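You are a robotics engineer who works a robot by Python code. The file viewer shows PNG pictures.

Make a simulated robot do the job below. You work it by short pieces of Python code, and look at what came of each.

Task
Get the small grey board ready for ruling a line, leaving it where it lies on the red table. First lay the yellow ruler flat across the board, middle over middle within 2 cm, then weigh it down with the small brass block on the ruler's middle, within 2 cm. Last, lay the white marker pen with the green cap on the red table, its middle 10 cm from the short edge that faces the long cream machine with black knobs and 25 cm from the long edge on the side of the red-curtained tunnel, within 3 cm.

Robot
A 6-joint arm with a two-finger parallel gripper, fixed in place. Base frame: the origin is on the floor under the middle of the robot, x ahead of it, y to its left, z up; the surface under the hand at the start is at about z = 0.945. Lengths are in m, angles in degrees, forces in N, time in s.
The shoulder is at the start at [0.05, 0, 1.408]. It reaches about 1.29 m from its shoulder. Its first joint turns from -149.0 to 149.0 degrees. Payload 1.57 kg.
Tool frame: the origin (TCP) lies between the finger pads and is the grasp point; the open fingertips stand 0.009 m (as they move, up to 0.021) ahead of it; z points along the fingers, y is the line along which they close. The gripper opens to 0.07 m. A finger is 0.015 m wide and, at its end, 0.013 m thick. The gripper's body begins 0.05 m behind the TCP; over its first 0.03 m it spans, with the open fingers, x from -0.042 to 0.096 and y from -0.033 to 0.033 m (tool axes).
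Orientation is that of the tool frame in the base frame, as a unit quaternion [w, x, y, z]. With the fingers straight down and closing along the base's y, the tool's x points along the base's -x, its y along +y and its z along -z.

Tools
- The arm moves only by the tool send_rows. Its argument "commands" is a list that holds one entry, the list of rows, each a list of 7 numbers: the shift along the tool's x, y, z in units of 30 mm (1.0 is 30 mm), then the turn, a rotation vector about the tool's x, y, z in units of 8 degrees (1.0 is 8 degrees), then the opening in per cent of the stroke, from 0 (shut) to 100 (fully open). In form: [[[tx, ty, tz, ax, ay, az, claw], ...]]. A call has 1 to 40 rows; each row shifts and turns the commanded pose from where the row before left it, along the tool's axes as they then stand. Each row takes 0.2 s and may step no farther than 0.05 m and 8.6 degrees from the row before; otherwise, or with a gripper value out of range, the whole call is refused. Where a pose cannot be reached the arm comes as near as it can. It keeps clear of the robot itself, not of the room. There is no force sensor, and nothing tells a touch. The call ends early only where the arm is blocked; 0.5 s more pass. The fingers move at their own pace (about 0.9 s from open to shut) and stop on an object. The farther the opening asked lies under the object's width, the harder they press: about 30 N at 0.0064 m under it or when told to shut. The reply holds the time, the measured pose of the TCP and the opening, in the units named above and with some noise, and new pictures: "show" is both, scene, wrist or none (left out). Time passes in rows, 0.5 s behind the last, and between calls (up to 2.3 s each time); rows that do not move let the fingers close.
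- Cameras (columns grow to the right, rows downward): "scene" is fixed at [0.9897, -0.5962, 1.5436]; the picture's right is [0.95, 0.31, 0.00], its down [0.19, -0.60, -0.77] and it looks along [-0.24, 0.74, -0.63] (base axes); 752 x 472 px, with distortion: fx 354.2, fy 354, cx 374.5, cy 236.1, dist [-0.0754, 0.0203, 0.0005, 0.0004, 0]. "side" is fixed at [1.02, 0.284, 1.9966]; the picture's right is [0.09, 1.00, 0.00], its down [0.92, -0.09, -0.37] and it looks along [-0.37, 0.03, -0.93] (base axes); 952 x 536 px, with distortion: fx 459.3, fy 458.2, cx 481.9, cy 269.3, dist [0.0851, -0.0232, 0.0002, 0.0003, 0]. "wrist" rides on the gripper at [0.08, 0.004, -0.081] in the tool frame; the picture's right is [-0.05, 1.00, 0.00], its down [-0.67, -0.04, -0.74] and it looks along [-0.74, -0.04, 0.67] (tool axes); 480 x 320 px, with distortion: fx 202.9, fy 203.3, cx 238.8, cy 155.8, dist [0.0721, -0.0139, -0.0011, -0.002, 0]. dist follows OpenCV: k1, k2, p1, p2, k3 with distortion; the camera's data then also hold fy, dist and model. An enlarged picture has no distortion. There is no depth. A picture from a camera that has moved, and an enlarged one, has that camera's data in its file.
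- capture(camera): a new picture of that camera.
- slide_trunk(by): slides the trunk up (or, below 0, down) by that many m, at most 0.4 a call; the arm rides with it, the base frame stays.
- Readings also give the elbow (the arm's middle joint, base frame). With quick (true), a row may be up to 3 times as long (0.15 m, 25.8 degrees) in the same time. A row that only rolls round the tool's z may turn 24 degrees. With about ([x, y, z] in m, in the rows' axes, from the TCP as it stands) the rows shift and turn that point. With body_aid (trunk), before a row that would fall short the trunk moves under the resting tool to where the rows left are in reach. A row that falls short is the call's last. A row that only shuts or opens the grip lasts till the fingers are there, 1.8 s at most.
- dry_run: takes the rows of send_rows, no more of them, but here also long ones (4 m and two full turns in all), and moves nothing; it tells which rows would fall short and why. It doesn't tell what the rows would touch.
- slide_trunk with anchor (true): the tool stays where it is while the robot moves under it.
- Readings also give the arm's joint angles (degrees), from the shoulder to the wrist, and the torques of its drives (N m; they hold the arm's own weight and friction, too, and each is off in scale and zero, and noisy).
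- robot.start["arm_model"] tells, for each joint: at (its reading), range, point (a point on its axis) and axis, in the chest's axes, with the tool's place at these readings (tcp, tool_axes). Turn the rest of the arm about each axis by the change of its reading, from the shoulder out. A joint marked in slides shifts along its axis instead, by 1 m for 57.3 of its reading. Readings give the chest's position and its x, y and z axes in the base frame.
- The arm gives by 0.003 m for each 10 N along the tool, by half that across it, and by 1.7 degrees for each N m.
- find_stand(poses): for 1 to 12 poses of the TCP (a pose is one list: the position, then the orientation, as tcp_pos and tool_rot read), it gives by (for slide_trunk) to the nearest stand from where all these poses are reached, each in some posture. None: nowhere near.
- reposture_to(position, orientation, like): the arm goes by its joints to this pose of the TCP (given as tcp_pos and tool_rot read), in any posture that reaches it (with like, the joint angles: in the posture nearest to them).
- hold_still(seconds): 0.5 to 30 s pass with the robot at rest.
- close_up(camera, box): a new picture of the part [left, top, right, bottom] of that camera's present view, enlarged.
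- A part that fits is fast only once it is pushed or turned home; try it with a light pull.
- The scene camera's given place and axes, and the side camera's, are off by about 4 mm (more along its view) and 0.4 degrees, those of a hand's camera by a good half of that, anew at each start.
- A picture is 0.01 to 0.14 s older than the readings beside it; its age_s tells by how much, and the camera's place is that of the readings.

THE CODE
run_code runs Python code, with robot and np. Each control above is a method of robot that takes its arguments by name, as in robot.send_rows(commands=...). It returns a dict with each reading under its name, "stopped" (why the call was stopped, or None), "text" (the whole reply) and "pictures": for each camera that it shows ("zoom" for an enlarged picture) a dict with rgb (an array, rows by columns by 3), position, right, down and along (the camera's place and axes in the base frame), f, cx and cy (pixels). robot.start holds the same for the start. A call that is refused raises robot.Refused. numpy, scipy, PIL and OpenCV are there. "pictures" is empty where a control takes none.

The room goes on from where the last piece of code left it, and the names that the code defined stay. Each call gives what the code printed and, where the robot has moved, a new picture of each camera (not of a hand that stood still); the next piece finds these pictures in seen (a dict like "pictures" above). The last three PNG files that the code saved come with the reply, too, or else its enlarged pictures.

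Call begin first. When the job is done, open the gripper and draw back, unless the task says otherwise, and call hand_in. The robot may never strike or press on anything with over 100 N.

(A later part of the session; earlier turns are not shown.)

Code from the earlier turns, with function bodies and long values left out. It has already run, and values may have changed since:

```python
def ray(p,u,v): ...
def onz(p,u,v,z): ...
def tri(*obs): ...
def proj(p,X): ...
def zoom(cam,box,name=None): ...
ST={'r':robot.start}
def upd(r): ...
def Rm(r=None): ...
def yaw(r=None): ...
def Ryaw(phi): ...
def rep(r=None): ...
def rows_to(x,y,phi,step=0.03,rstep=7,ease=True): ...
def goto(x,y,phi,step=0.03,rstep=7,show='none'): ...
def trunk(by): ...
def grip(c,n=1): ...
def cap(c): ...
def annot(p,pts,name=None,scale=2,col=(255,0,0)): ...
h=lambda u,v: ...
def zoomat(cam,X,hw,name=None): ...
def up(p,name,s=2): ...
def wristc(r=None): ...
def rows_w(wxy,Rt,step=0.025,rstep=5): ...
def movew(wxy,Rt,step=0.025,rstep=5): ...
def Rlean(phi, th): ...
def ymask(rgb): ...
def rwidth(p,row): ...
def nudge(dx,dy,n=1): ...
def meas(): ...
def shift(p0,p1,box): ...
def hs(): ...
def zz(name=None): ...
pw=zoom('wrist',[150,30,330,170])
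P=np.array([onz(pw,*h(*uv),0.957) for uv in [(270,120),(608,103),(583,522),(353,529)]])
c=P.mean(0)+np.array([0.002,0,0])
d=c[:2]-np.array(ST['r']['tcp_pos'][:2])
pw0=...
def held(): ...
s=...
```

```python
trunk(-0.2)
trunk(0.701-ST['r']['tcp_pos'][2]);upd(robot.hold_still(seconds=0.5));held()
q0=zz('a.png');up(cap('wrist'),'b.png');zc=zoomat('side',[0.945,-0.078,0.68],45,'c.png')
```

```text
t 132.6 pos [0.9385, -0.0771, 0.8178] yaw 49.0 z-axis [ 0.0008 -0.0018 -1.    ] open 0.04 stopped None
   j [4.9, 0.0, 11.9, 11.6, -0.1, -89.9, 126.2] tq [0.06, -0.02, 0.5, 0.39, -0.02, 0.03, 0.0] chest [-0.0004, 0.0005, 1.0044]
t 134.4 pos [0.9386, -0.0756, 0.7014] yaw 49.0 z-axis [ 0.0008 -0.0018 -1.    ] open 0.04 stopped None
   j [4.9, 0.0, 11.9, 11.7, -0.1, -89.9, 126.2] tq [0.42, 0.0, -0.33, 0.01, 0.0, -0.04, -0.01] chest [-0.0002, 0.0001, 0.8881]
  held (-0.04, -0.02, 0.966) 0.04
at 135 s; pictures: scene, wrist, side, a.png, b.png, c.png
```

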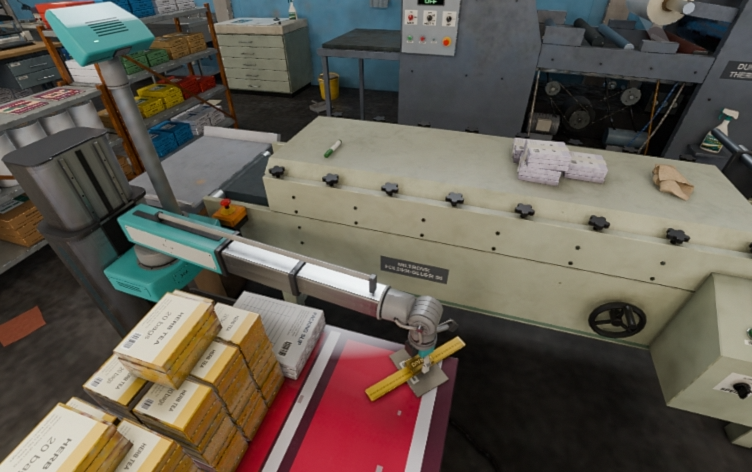

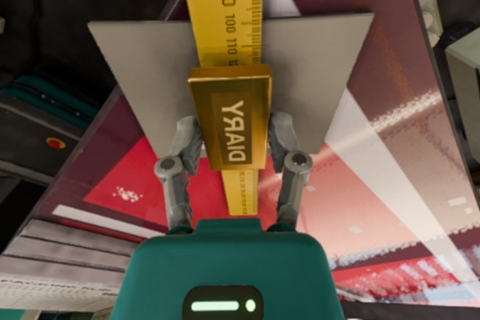

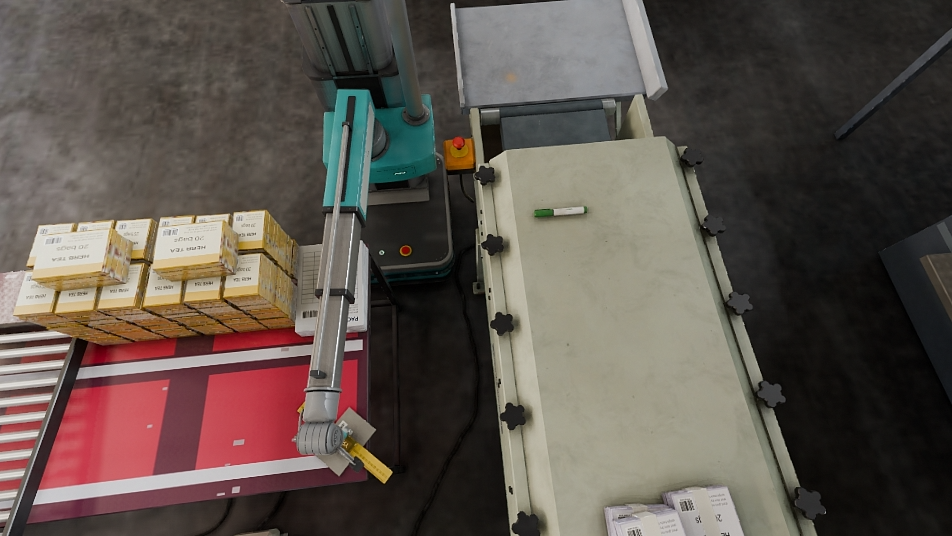

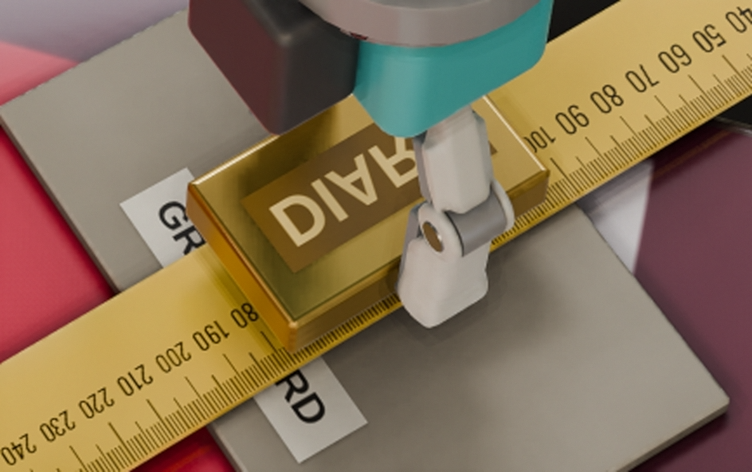

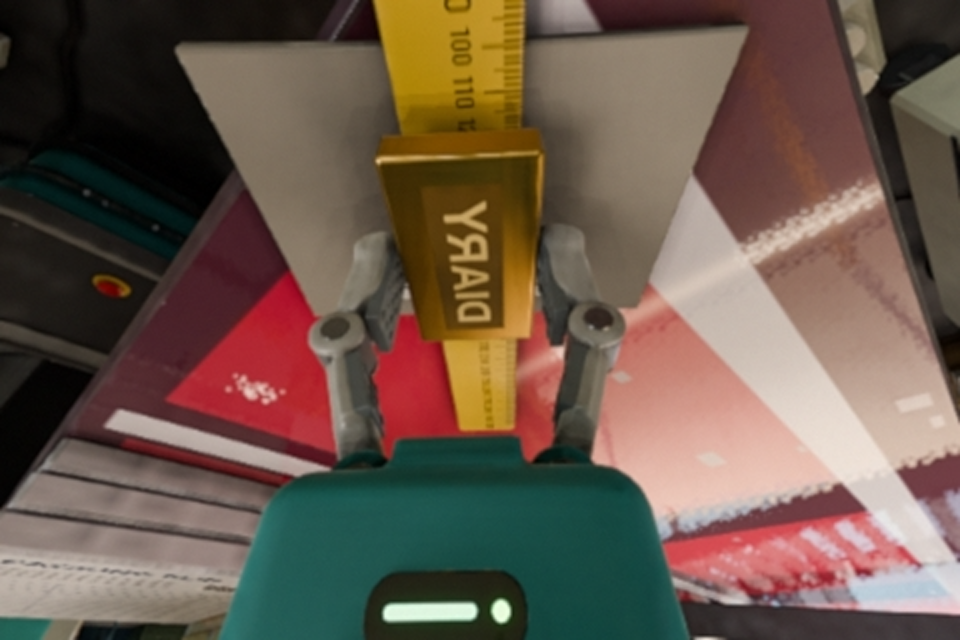

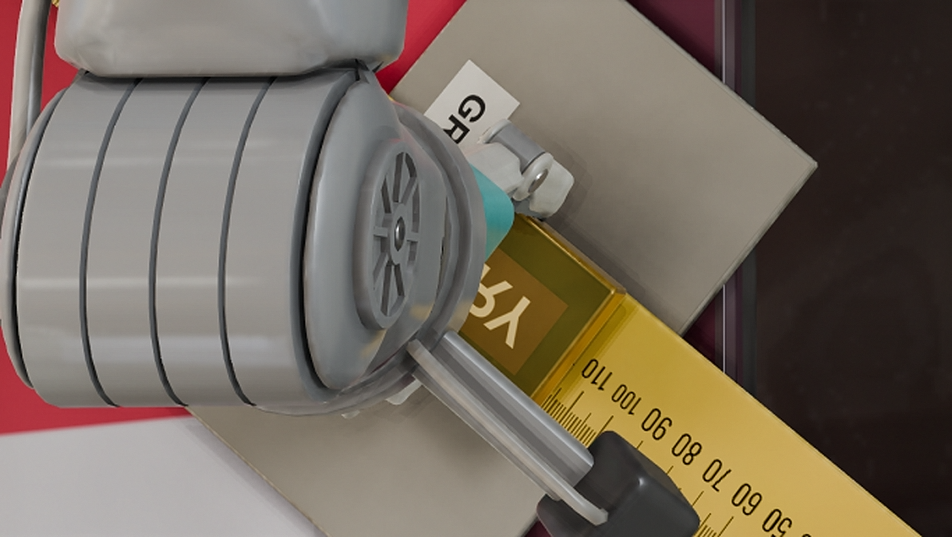

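```python
nudge(-0.0025,-0.001)
trunk(0.6925-ST['r']['tcp_pos'][2]);upd(robot.hold_still(seconds=0.5));rep()
q0=zz('a.png');prev=0
for i in range(6):
    trunk(-0.0015);upd(robot.hold_still(seconds=0.5));q=zz('a.png')
    s=shift(q0,q,(255,185,385,275));print('   block',s)
    if i>0 and s[1]-prev<1.5: break
    prev=s[1]
held();up(cap('wrist'),'b.png')
```

```text
t 135.4 pos [0.9346, -0.0787, 0.701] yaw 49.0 z-axis [ 0.0008 -0.0018 -1.    ] open 0.04 stopped None
   j [5.0, 0.0, 11.8, 11.6, -0.1, -89.9, 126.2] tq [0.26, 0.0, 0.47, 0.33, 0.01, 0.08, -0.01] chest [0.0001, -0.0001, 0.8886]
t 136.2 pos [0.9346, -0.0778, 0.694] yaw 49.0 z-axis [ 0.0008 -0.0018 -1.    ] open 0.04 stopped None
   j [5.0, 0.0, 11.8, 11.6, -0.1, -89.9, 126.1] tq [0.35, -0.05, -0.13, -0.19, -0.01, 0.05, 0.0] chest [0.0005, 0.0003, 0.8802]
t 136.7 pos [0.9347, -0.0778, 0.694] yaw 49.0 z-axis [ 0.0008 -0.0018 -1.    ] open 0.04 stopped None
   j [5.0, 0.0, 11.8, 11.6, -0.1, -89.9, 126.1] tq [-0.02, -0.06, 0.15, 0.12, 0.0, 0.02, 0.01] chest [0.0005, 0.0003, 0.8802]
t 137.2 pos [0.9364, -0.078, 0.692] yaw 49.0 z-axis [ 0.0008 -0.0018 -1.    ] open 0.04 stopped None
   j [5.0, 0.0, 11.8, 11.6, -0.1, -89.9, 126.1] tq [-0.04, -0.04, -0.04, -0.02, -0.01, 0.01, 0.0] chest [0.0003, 0.0002, 0.8796]
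   block (0.59, 4.26, 0.957)
t 138.2 pos [0.9353, -0.0762, 0.6908] yaw 49.0 z-axis [ 0.0008 -0.0018 -1.    ] open 0.04 stopped None
   j [5.0, 0.0, 11.8, 11.6, -0.1, -89.9, 126.1] tq [-0.01, -0.05, 0.16, 0.07, 0.0, 0.01, 0.01] chest [-0.0, -0.0006, 0.8767]
   block (1.16, 8.22, 0.996)
t 139.2 pos [0.9354, -0.0796, 0.6894] yaw 49.0 z-axis [-0.0002 -0.0045 -1.    ] open 0.04 stopped None
   j [5.0, 0.0, 11.8, 11.6, -0.1, -89.9, 126.1] tq [-0.13, -0.06, 0.27, 0.19, 0.03, 0.08, 0.01] chest [0.0006, -0.0001, 0.8751]
   block (2.21, 12.55, 0.98)
t 140.3 pos [0.9356, -0.0796, 0.6893] yaw 49.0 z-axis [-0.001  -0.0026 -1.    ] open 0.04 stopped None
   j [5.0, 0.0, 11.9, 11.6, 0.0, -90.1, 126.1] tq [0.07, -0.03, -1.99, -1.87, 0.01, -0.04, 0.0] chest [-0.0002, 0.0003, 0.8727]
   block (2.04, 13.13, 0.997)
  held (-0.02, -0.01, 0.967) 0.04
at 141 s; pictures: scene, wrist, side, a.png, b.png
```

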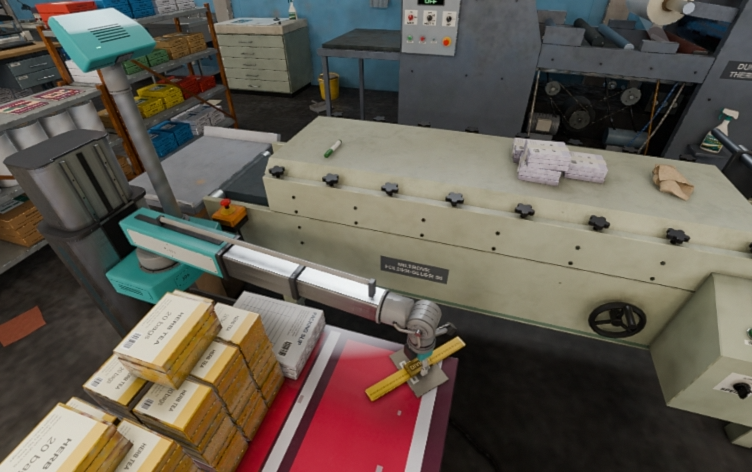

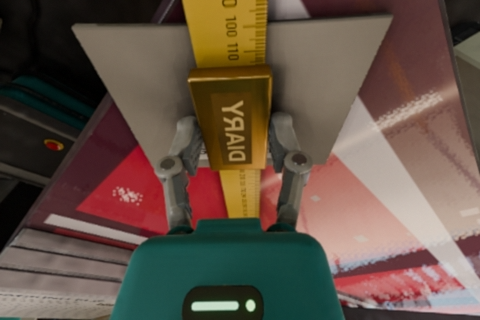

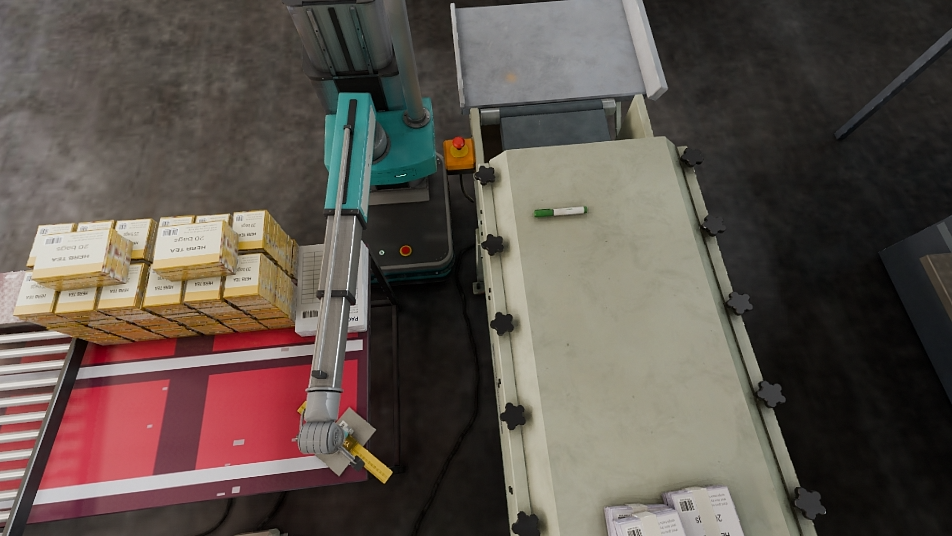

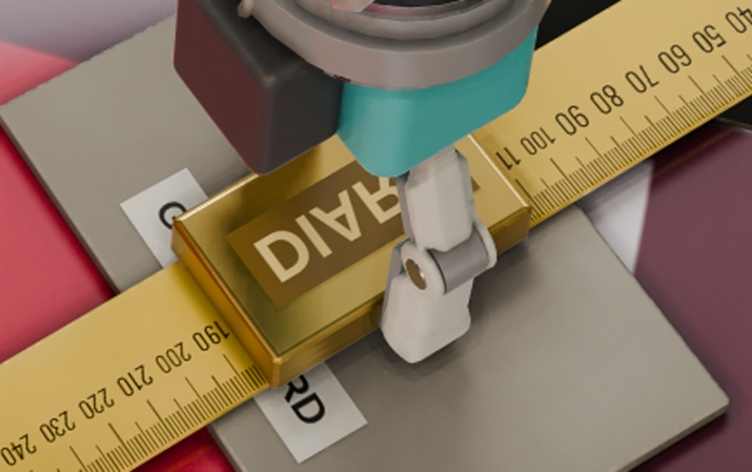

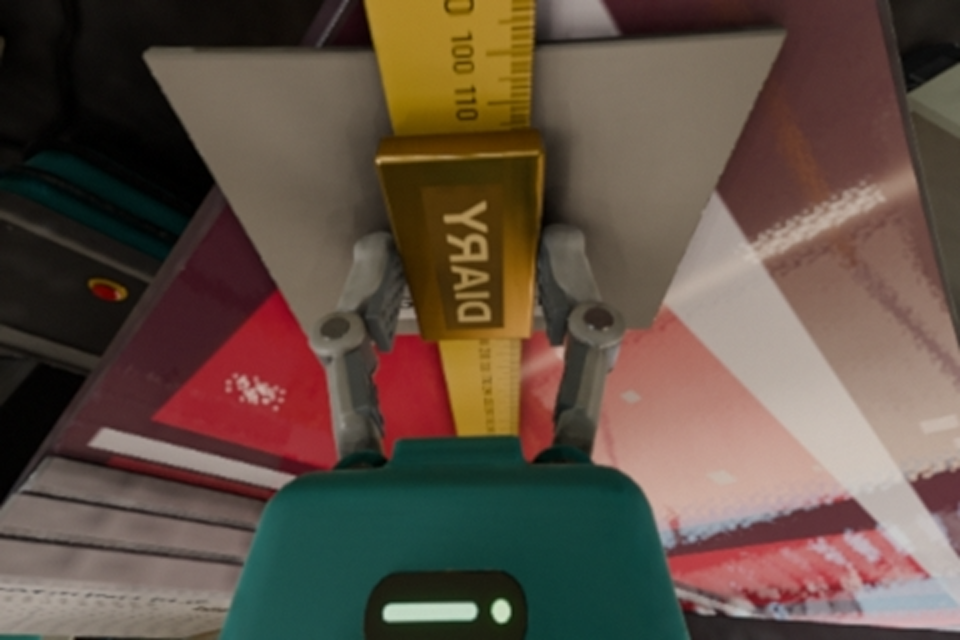

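```python
trunk(0.0015)
grip(63);grip(80)
trunk(0.03)
up(cap('wrist'),'b.png')
trunk(0.32)
movew([0.70,0.25],Ryaw(70),0.035,5)
grip(65)
movew([0.457,0.540],Ryaw(89.6),0.035,5)
za=zoom('scene',[350,315,490,420],'a.png');zc=zoom('side',[270,380,420,500],'c.png')
```

```text
t 141.3 pos [0.9355, -0.0796, 0.6894] yaw 49.0 z-axis [-0.001  -0.0026 -1.    ] open 0.04 stopped None
   j [5.0, 0.0, 11.8, 11.6, -0.1, -90.1, 126.1] tq [-2.41, -0.03, -2.11, -2.09, 0.31, -0.16, 0.03] chest [0.0002, 0.0002, 0.8732]
t 141.9 pos [0.9356, -0.0795, 0.6889] yaw 49.0 z-axis [-0.001  -0.0026 -1.    ] open 0.0433 stopped None
   j [5.0, 0.0, 11.8, 11.6, -0.1, -90.1, 126.1] tq [-0.48, -0.02, -0.28, -0.29, -0.06, 0.1, 0.03] chest [0.0004, -0.0003, 0.8738]
t 142.7 pos [0.9353, -0.0796, 0.689] yaw 49.0 z-axis [-0.001  -0.0026 -1.    ] open 0.0556 stopped None
   j [5.0, 0.0, 11.8, 11.6, -0.1, -90.1, 126.1] tq [-0.19, -0.03, 0.15, 0.06, 0.01, 0.03, 0.01] chest [0.0004, -0.0003, 0.8739]
t 143.7 pos [0.9352, -0.0782, 0.718] yaw 49.0 z-axis [-0.001  -0.0026 -1.    ] open 0.0556 stopped None
   j [5.0, 0.0, 11.8, 11.6, -0.1, -90.1, 126.1] tq [-0.01, -0.05, -0.05, -0.17, -0.02, 0.0, 0.01] chest [-0.0008, -0.0008, 0.9054]
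t 147.7 pos [0.9353, -0.0778, 1.0393] yaw 49.0 z-axis [-0.001  -0.0026 -1.    ] open 0.0556 stopped None
   j [5.0, 0.0, 11.8, 11.6, -0.1, -90.1, 126.1] tq [-0.04, -0.06, 0.34, 0.21, 0.0, 0.0, 0.02] chest [-0.0005, 0.0013, 1.2238]
t 151.1 pos [0.7006, 0.2501, 1.0382] yaw 69.8 z-axis [ 0.0056 -0.001  -1.    ] open 0.0556 stopped None
   j [-21.1, 0.0, 6.3, 6.1, -0.2, -89.7, 131.3] tq [0.24, -0.04, 0.35, 0.24, 0.09, -0.01, 0.03] chest [-0.0005, 0.0014, 1.2239]
t 151.6 pos [0.7008, 0.2502, 1.0382] yaw 69.8 z-axis [ 0.0056 -0.001  -1.    ] open 0.0459 stopped None
   j [-21.1, 0.0, 6.3, 6.1, -0.2, -89.7, 131.3] tq [0.14, -0.03, 0.01, 0.02, 0.0, 0.02, -0.01] chest [-0.0005, 0.0013, 1.2239]
t 154.9 pos [0.4575, 0.5414, 1.0381] yaw 89.4 z-axis [-0.0014  0.0014 -1.    ] open 0.0459 stopped None
   j [-53.1, 0.0, 5.7, 5.6, 0.1, -89.9, 143.7] tq [0.37, -0.05, -0.22, -0.27, 0.09, 0.05, -0.04] chest [-0.0005, 0.0013, 1.2239]
at 155 s; pictures: scene, wrist, side, b.png, a.png, c.png
```

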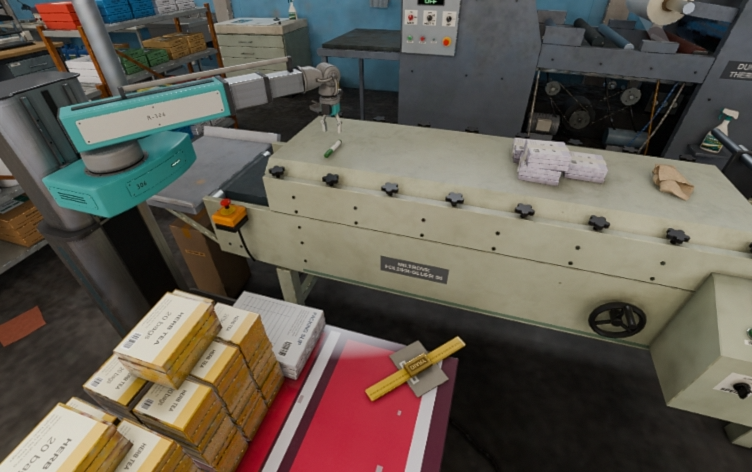

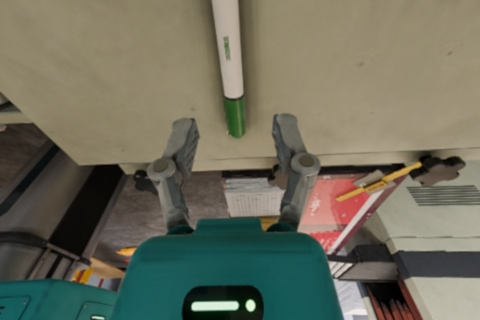

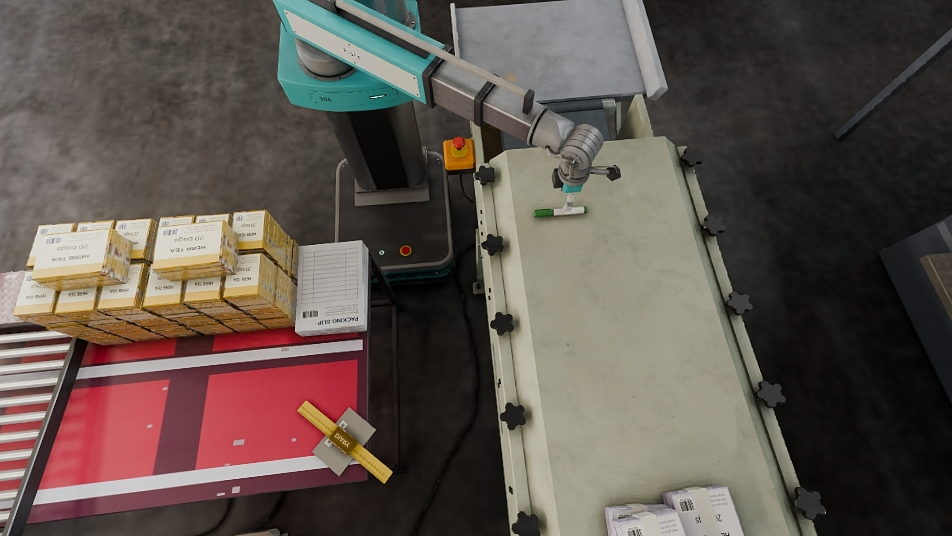

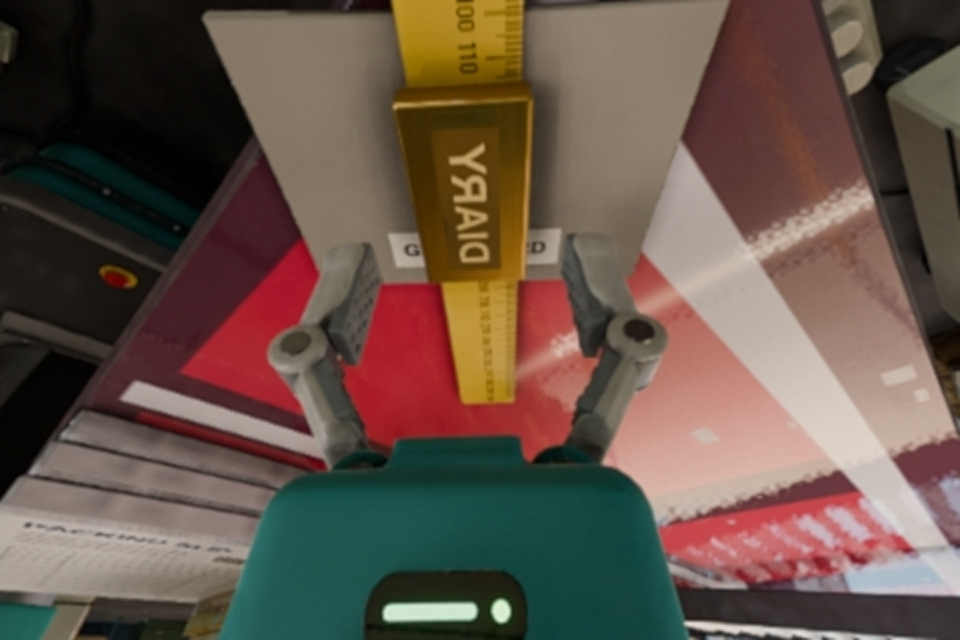

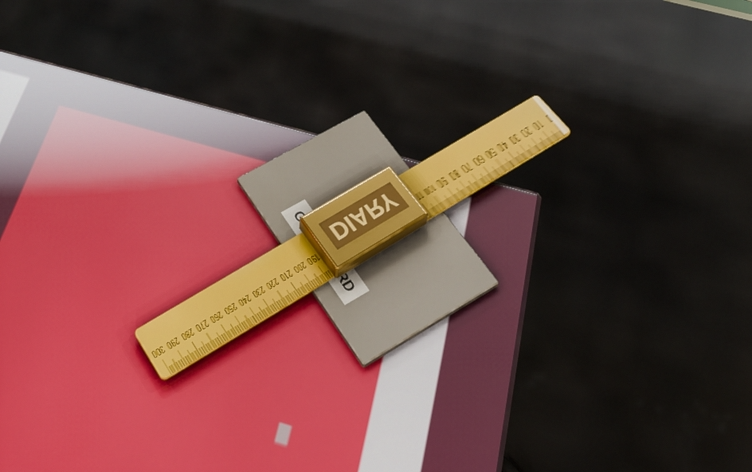

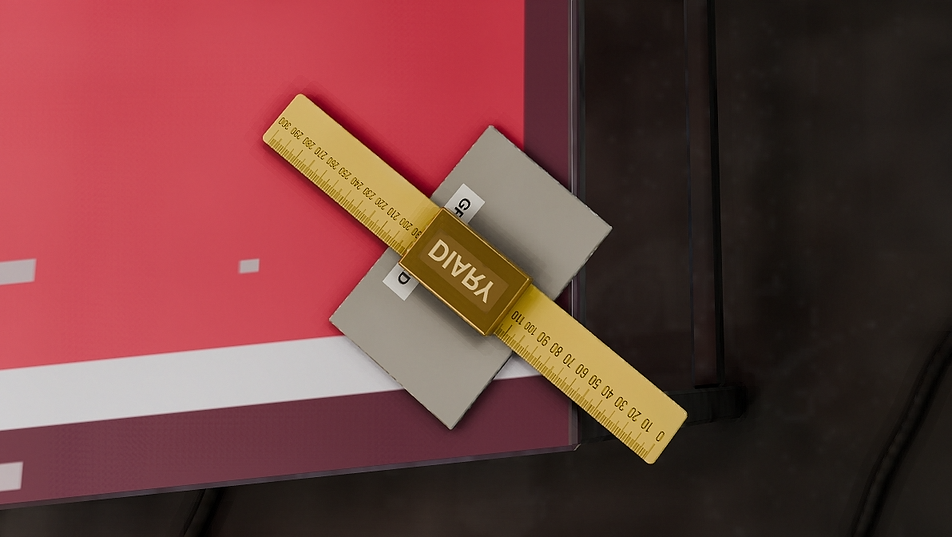

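```python
trunk(0.995-ST['r']['tcp_pos'][2]);upd(robot.hold_still(seconds=0.5));rep()
pw=cap('wrist');up(pw,'b.png')
pa=zoomat('scene',[0.46,0.539,0.97],28,'a.png')
pc=zoomat('side',[0.46,0.539,0.97],45,'c.png')
```

```text
t 156.0 pos [0.4569, 0.5414, 0.9951] yaw 89.4 z-axis [-0.0014  0.0014 -1.    ] open 0.0459 stopped None
   j [-53.0, 0.0, 5.7, 5.6, 0.1, -89.9, 143.7] tq [0.24, -0.05, 0.12, -0.22, 0.01, 0.04, 0.01] chest [0.0004, -0.0005, 1.1821]
t 156.5 pos [0.457, 0.5414, 0.9951] yaw 89.4 z-axis [-0.0014  0.0014 -1.    ] open 0.0459 stopped None
   j [-53.0, 0.0, 5.7, 5.6, 0.1, -89.9, 143.7] tq [0.06, -0.05, 0.03, 0.21, 0.0, 0.01, 0.0] chest [0.0004, -0.0004, 1.1821]
at 157 s; pictures: scene, wrist, side, b.png, a.png, c.png
```

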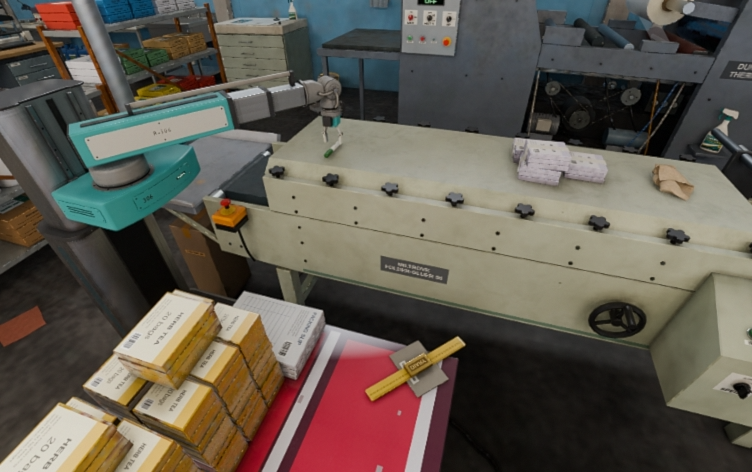

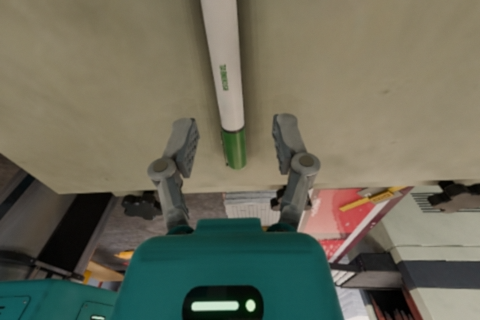

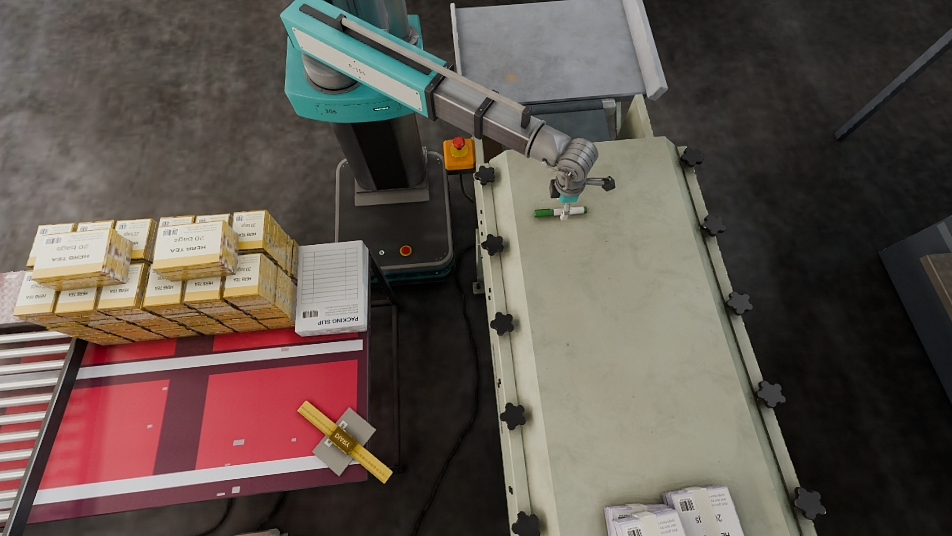

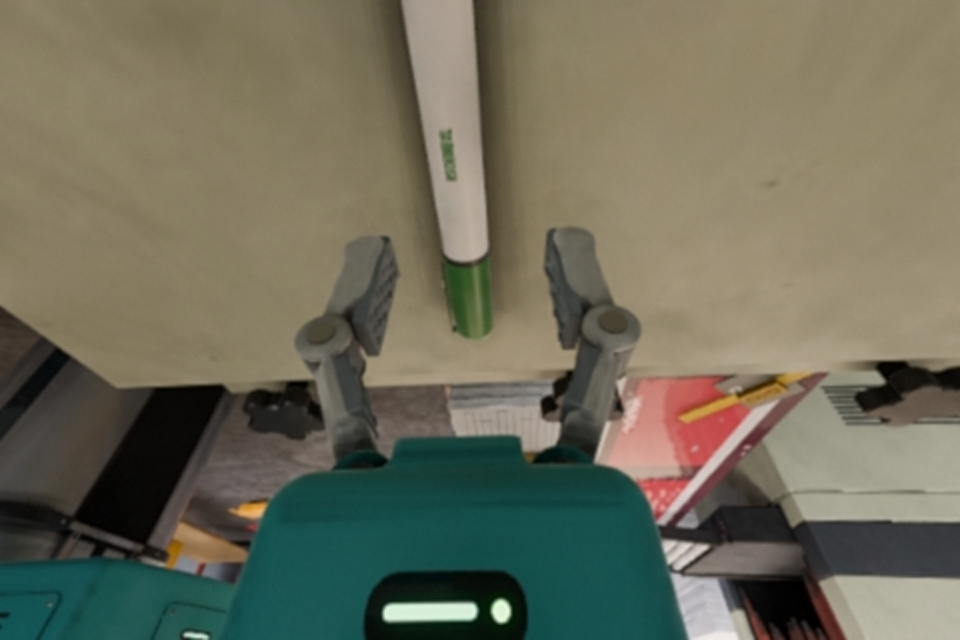

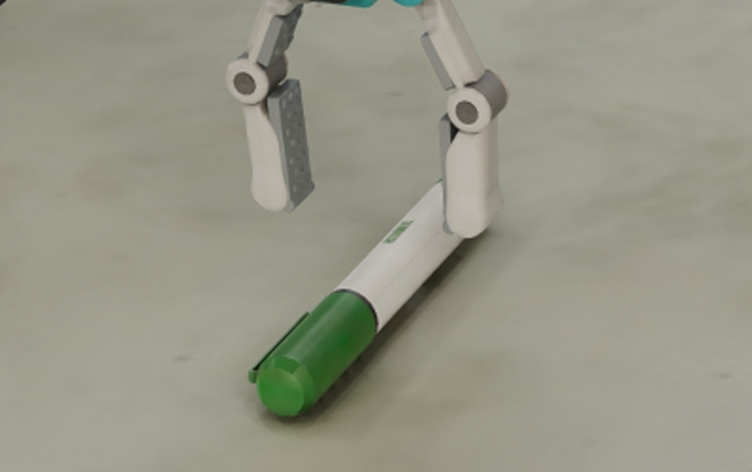

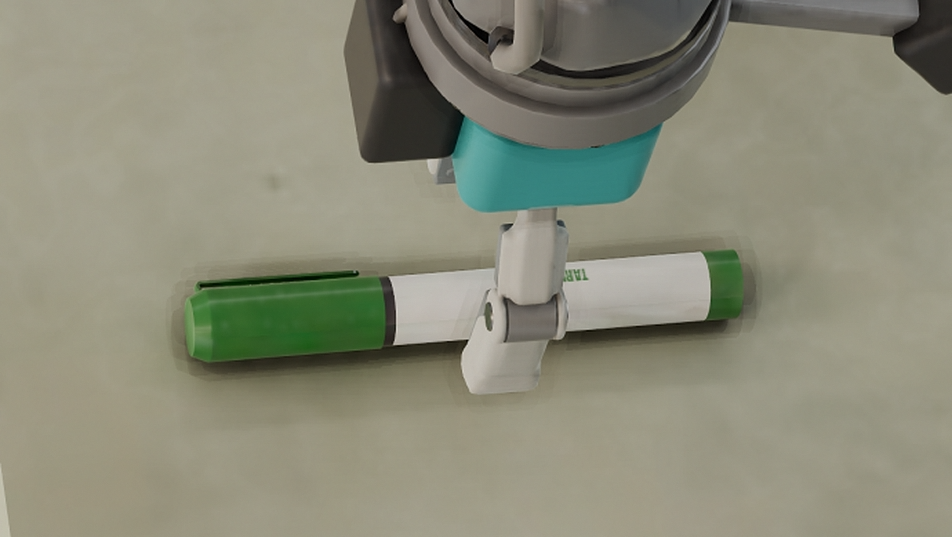

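```python
print(onz(pw,*h(437,0),0.954),onz(pw,*h(466,255),0.954),onz(pw,*h(473,322),0.954))
hg=tri((pa,467,112),(pc,489,317));print('hinge',hg)
print(tri((pa,281,388),(pc,192,326)))
```

```text
[0.45   0.5967 0.954 ] [0.4498 0.519  0.954 ] [0.4494 0.4791 0.954 ]
hinge (array([0.4966, 0.528 , 1.0162]), [0.0014, 0.0014])
(array([0.46  , 0.4709, 0.9549]), [0.0011, 0.0011])
at 157 s; pictures: none, as the robot has not moved
```

```python
nudge(-0.003,0.0005)
trunk(0.9685-ST['r']['tcp_pos'][2]);upd(robot.hold_still(seconds=0.5));rep()
up(cap('wrist'),'c.png')
grip(36);grip(16);upd(robot.hold_still(seconds=0.5));rep()
pw0=zoom('wrist',[165,70,315,210]);up(pw0,'b.png')
pa=zoomat('scene',[0.46,0.539,0.97],28,'a.png')
```

```text
t 157.1 pos [0.4529, 0.5425, 0.9941] yaw 89.4 z-axis [-0.0014  0.0014 -1.    ] open 0.0459 stopped None
   j [-53.3, 0.0, 5.7, 5.5, 0.1, -89.9, 144.0] tq [-0.14, -0.01, -0.3, -0.02, -0.01, 0.03, 0.03] chest [0.0004, -0.0004, 1.1821]
t 158.1 pos [0.4531, 0.5428, 0.9697] yaw 89.4 z-axis [ 0.      0.0028 -1.    ] open 0.0459 stopped None
   j [-53.3, 0.0, 5.7, 5.5, 0.1, -89.9, 143.9] tq [-0.37, -0.07, 0.22, 0.06, 0.0, 0.04, 0.0] chest [0.001, 0.0013, 1.1569]
t 158.6 pos [0.4531, 0.5428, 0.9698] yaw 89.4 z-axis [ 0.      0.0028 -1.    ] open 0.0459 stopped None
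   j [-53.3, 0.0, 5.7, 5.5, 0.1, -89.9, 143.9] tq [0.09, -0.03, 0.28, 0.01, 0.0, 0.01, 0.01] chest [0.001, 0.0014, 1.157]
t 159.3 pos [0.4532, 0.5429, 0.9697] yaw 89.4 z-axis [ 0.      0.0028 -1.    ] open 0.0255 stopped None
   j [-53.3, 0.0, 5.7, 5.5, 0.1, -89.9, 143.9] tq [-0.01, -0.06, -0.13, 0.03, 0.0, 0.03, 0.01] chest [0.001, 0.0014, 1.157]
t 160.5 pos [0.4534, 0.5423, 0.9698] yaw 89.4 z-axis [-0.0028  0.0028 -1.    ] open 0.0169 stopped None
   j [-53.3, 0.0, 5.7, 5.5, 0.1, -89.9, 143.9] tq [-0.08, -0.03, 0.18, -0.2, -0.01, 0.05, 0.01] chest [0.001, 0.0013, 1.157]
t 161.0 pos [0.4534, 0.5423, 0.9698] yaw 89.4 z-axis [-0.0028  0.0028 -1.    ] open 0.0169 stopped None
   j [-53.3, 0.0, 5.7, 5.5, 0.1, -89.9, 143.9] tq [-0.11, -0.04, 0.16, -0.3, 0.03, 0.06, 0.01] chest [0.001, 0.0013, 1.157]
at 161 s; pictures: scene, wrist, side, c.png, b.png, a.png
```

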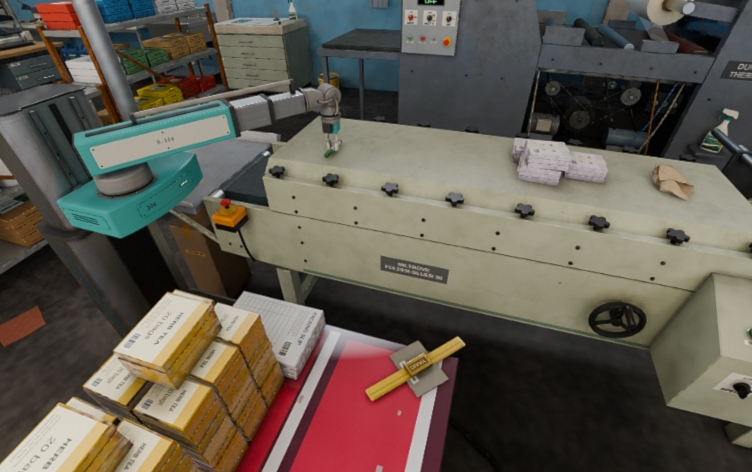

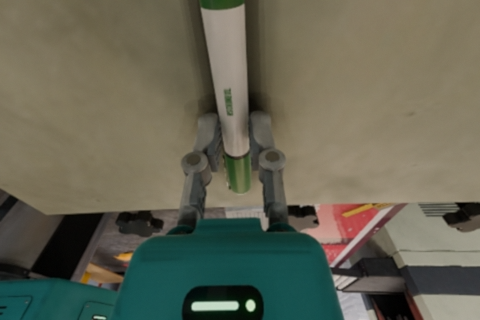

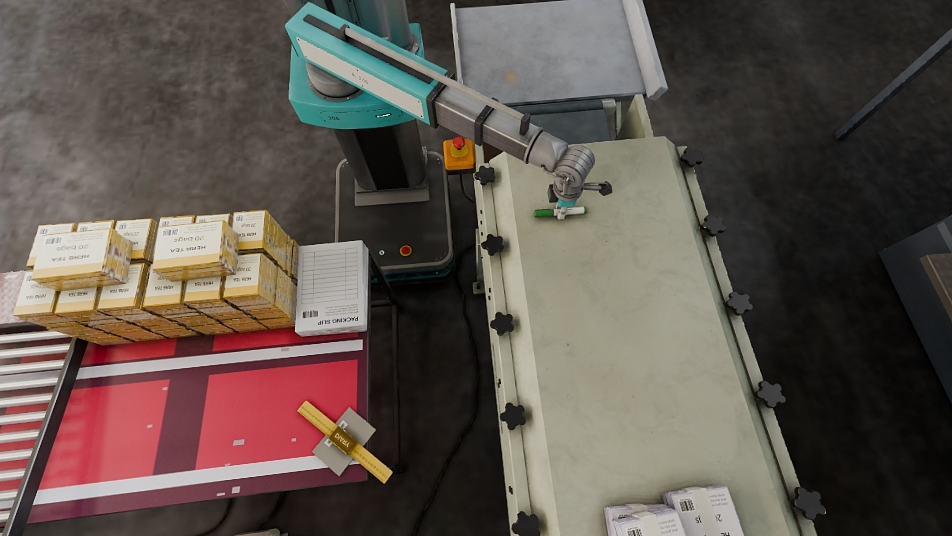

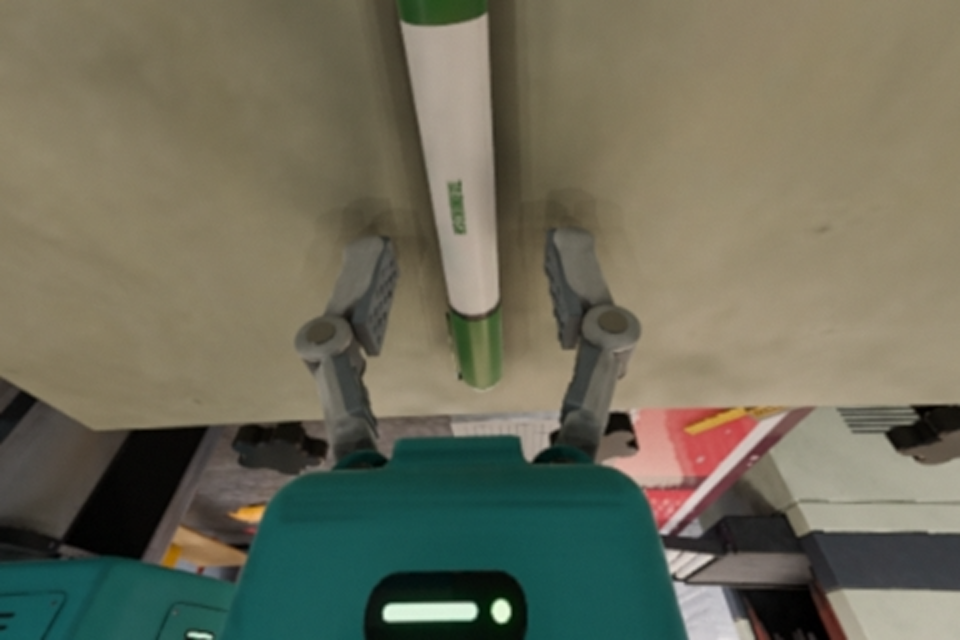

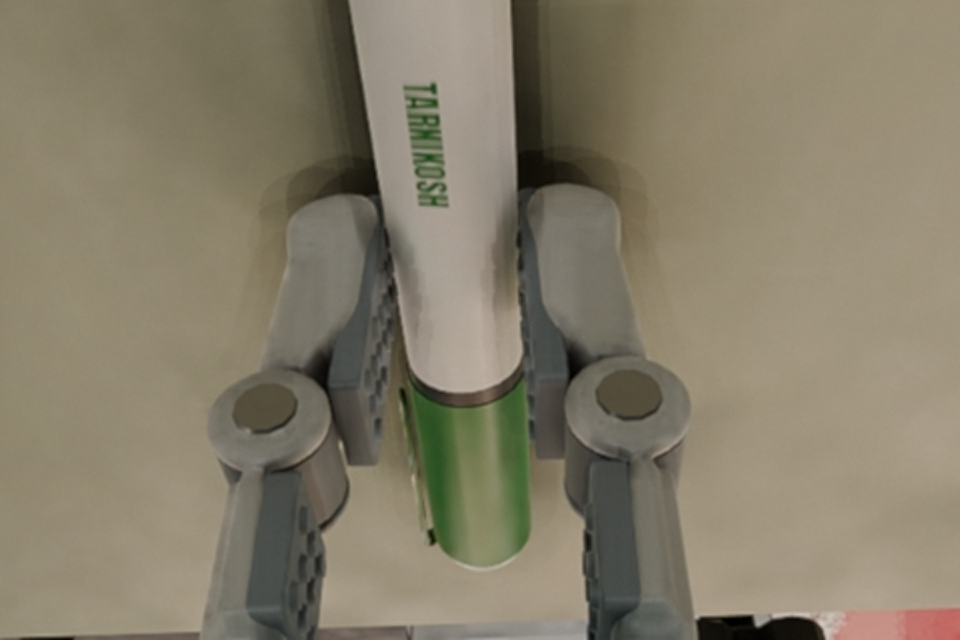

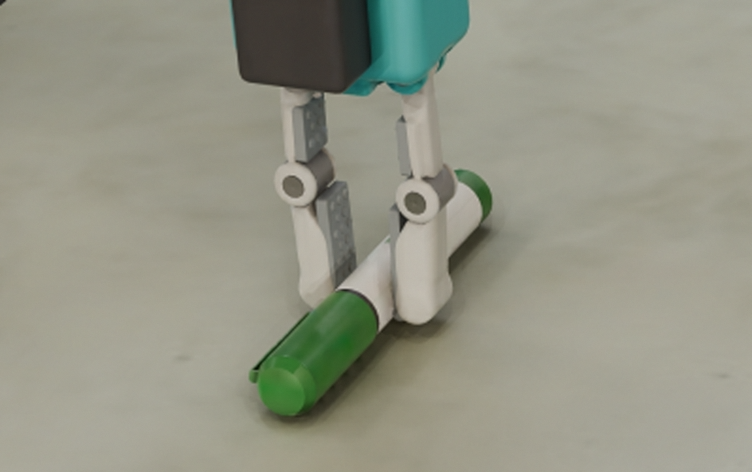

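```python
def held():
    pw=zoom('wrist',[165,70,315,210]);s=shift(pw0,pw,(197,30,255,215));print('  held',s,ST['r']['opening']);return s
trunk(0.012);upd(robot.hold_still(seconds=0.7));s=held()
if abs(s[1])<3 and s[2]>0.8:
    trunk(0.045);s=held()
    if abs(s[1])<3 and s[2]>0.8:
        movew([0.72,0.22],Ryaw(85),0.025,3);held()
        movew([0.788,-0.118],Ryaw(80),0.025,3);held()
        trunk(-0.2);held()
up(cap('wrist'),'b.png')
```

```text
t 161.9 pos [0.4542, 0.5421, 0.9818] yaw 89.4 z-axis [-0.0028  0.0028 -1.    ] open 0.0169 stopped None
   j [-53.3, 0.0, 5.7, 5.5, 0.1, -89.9, 143.9] tq [-0.25, -0.05, -0.14, -0.15, -0.02, -0.01, 0.0] chest [0.0004, 0.0001, 1.168]
  held (-0.04, 0.01, 0.984) 0.0169
t 163.7 pos [0.4538, 0.5426, 1.0258] yaw 89.4 z-axis [-0.0028  0.0028 -1.    ] open 0.0169 stopped None
   j [-53.3, 0.0, 5.7, 5.5, 0.1, -89.9, 143.9] tq [-0.21, -0.05, 0.17, -0.01, 0.0, -0.03, 0.01] chest [-0.0004, 0.001, 1.212]
  held (0.06, 0.02, 0.905) 0.0169
t 168.1 pos [0.7222, 0.2211, 1.0265] yaw 85.5 z-axis [ 0.0012 -0.0043 -1.    ] open 0.0169 stopped None
   j [-18.2, 0.0, 6.6, 6.4, -0.2, -90.0, 112.7] tq [-0.48, -0.03, 0.02, -0.42, -0.09, 0.03, 0.05] chest [0.0001, -0.0006, 1.212]
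  held (0.14, -0.02, 0.888) 0.0169
t 172.0 pos [0.7859, -0.1179, 1.0253] yaw 79.7 z-axis [-0.0015 -0.0013 -1.    ] open 0.0169 stopped None
   j [9.2, 0.0, 7.7, 7.5, -0.1, -90.1, 91.0] tq [-0.38, -0.05, -0.2, -0.25, -0.07, 0.03, 0.05] chest [0.0001, -0.0006, 1.212]
  held (0.25, -0.04, 0.933) 0.0169
t 174.9 pos [0.7853, -0.1188, 0.8278] yaw 79.7 z-axis [-0.0044 -0.001  -1.    ] open 0.0169 stopped None
   j [9.2, 0.0, 7.7, 7.5, -0.1, -90.1, 91.0] tq [0.15, -0.02, 0.02, -0.17, 0.01, 0.0, 0.01] chest [0.0001, -0.0004, 1.0129]
  held (0.14, -0.05, 0.939) 0.0169
at 175 s; pictures: scene, wrist, side, b.png
```

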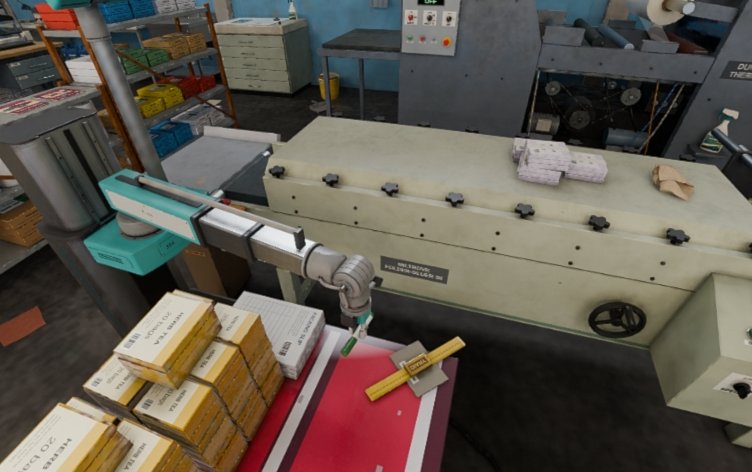

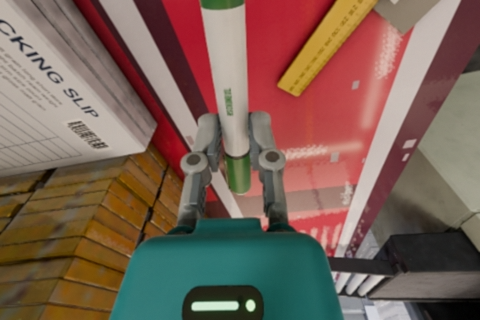

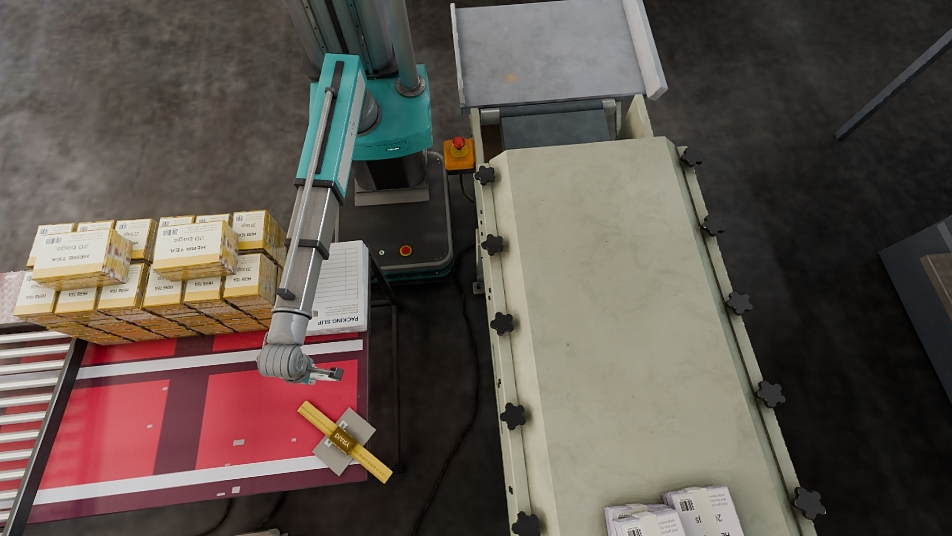

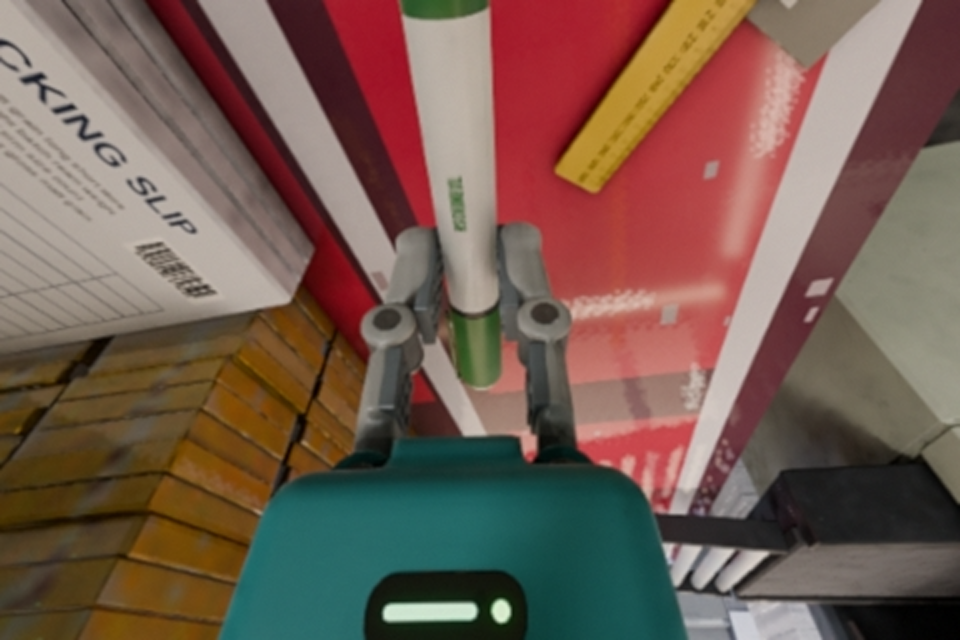

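```python
print('arm edge',onz(seen['side'],273,312,1.013),onz(seen['side'],285,237,1.013),'tea edge',onz(seen['side'],276,256,0.934),onz(seen['side'],274,296,0.934))
trunk(-0.06);held()
trunk(0.70-ST['r']['tcp_pos'][2]);upd(robot.hold_still(seconds=0.5));held()
za=zoom('scene',[300,315,470,425],'a.png');zc=zoom('side',[240,320,400,490],'c.png')
```

```text
arm edge [ 0.6834 -0.1444  1.013 ] [ 0.5011 -0.1308  1.013 ] tea edge [ 0.5105 -0.1826  0.934 ] [ 0.6162 -0.1796  0.934 ]
t 176.0 pos [0.786, -0.1199, 0.7655] yaw 79.7 z-axis [-0.0044 -0.001  -1.    ] open 0.0169 stopped None
   j [9.2, 0.0, 7.7, 7.5, -0.1, -90.1, 91.0] tq [-0.44, -0.03, 0.16, 0.1, -0.05, -0.02, 0.01] chest [0.0005, 0.0006, 0.9515]
  held (0.17, -0.08, 0.914) 0.0169
t 177.3 pos [0.7864, -0.1196, 0.7012] yaw 79.7 z-axis [-0.0044 -0.001  -1.    ] open 0.0169 stopped None
   j [9.2, 0.0, 7.7, 7.5, -0.1, -90.1, 91.0] tq [0.04, -0.06, -0.28, -0.01, 0.01, 0.0, 0.01] chest [0.0009, -0.0003, 0.8862]
  held (0.23, -0.08, 0.93) 0.0169
at 178 s; pictures: scene, wrist, side, a.png, c.png
```

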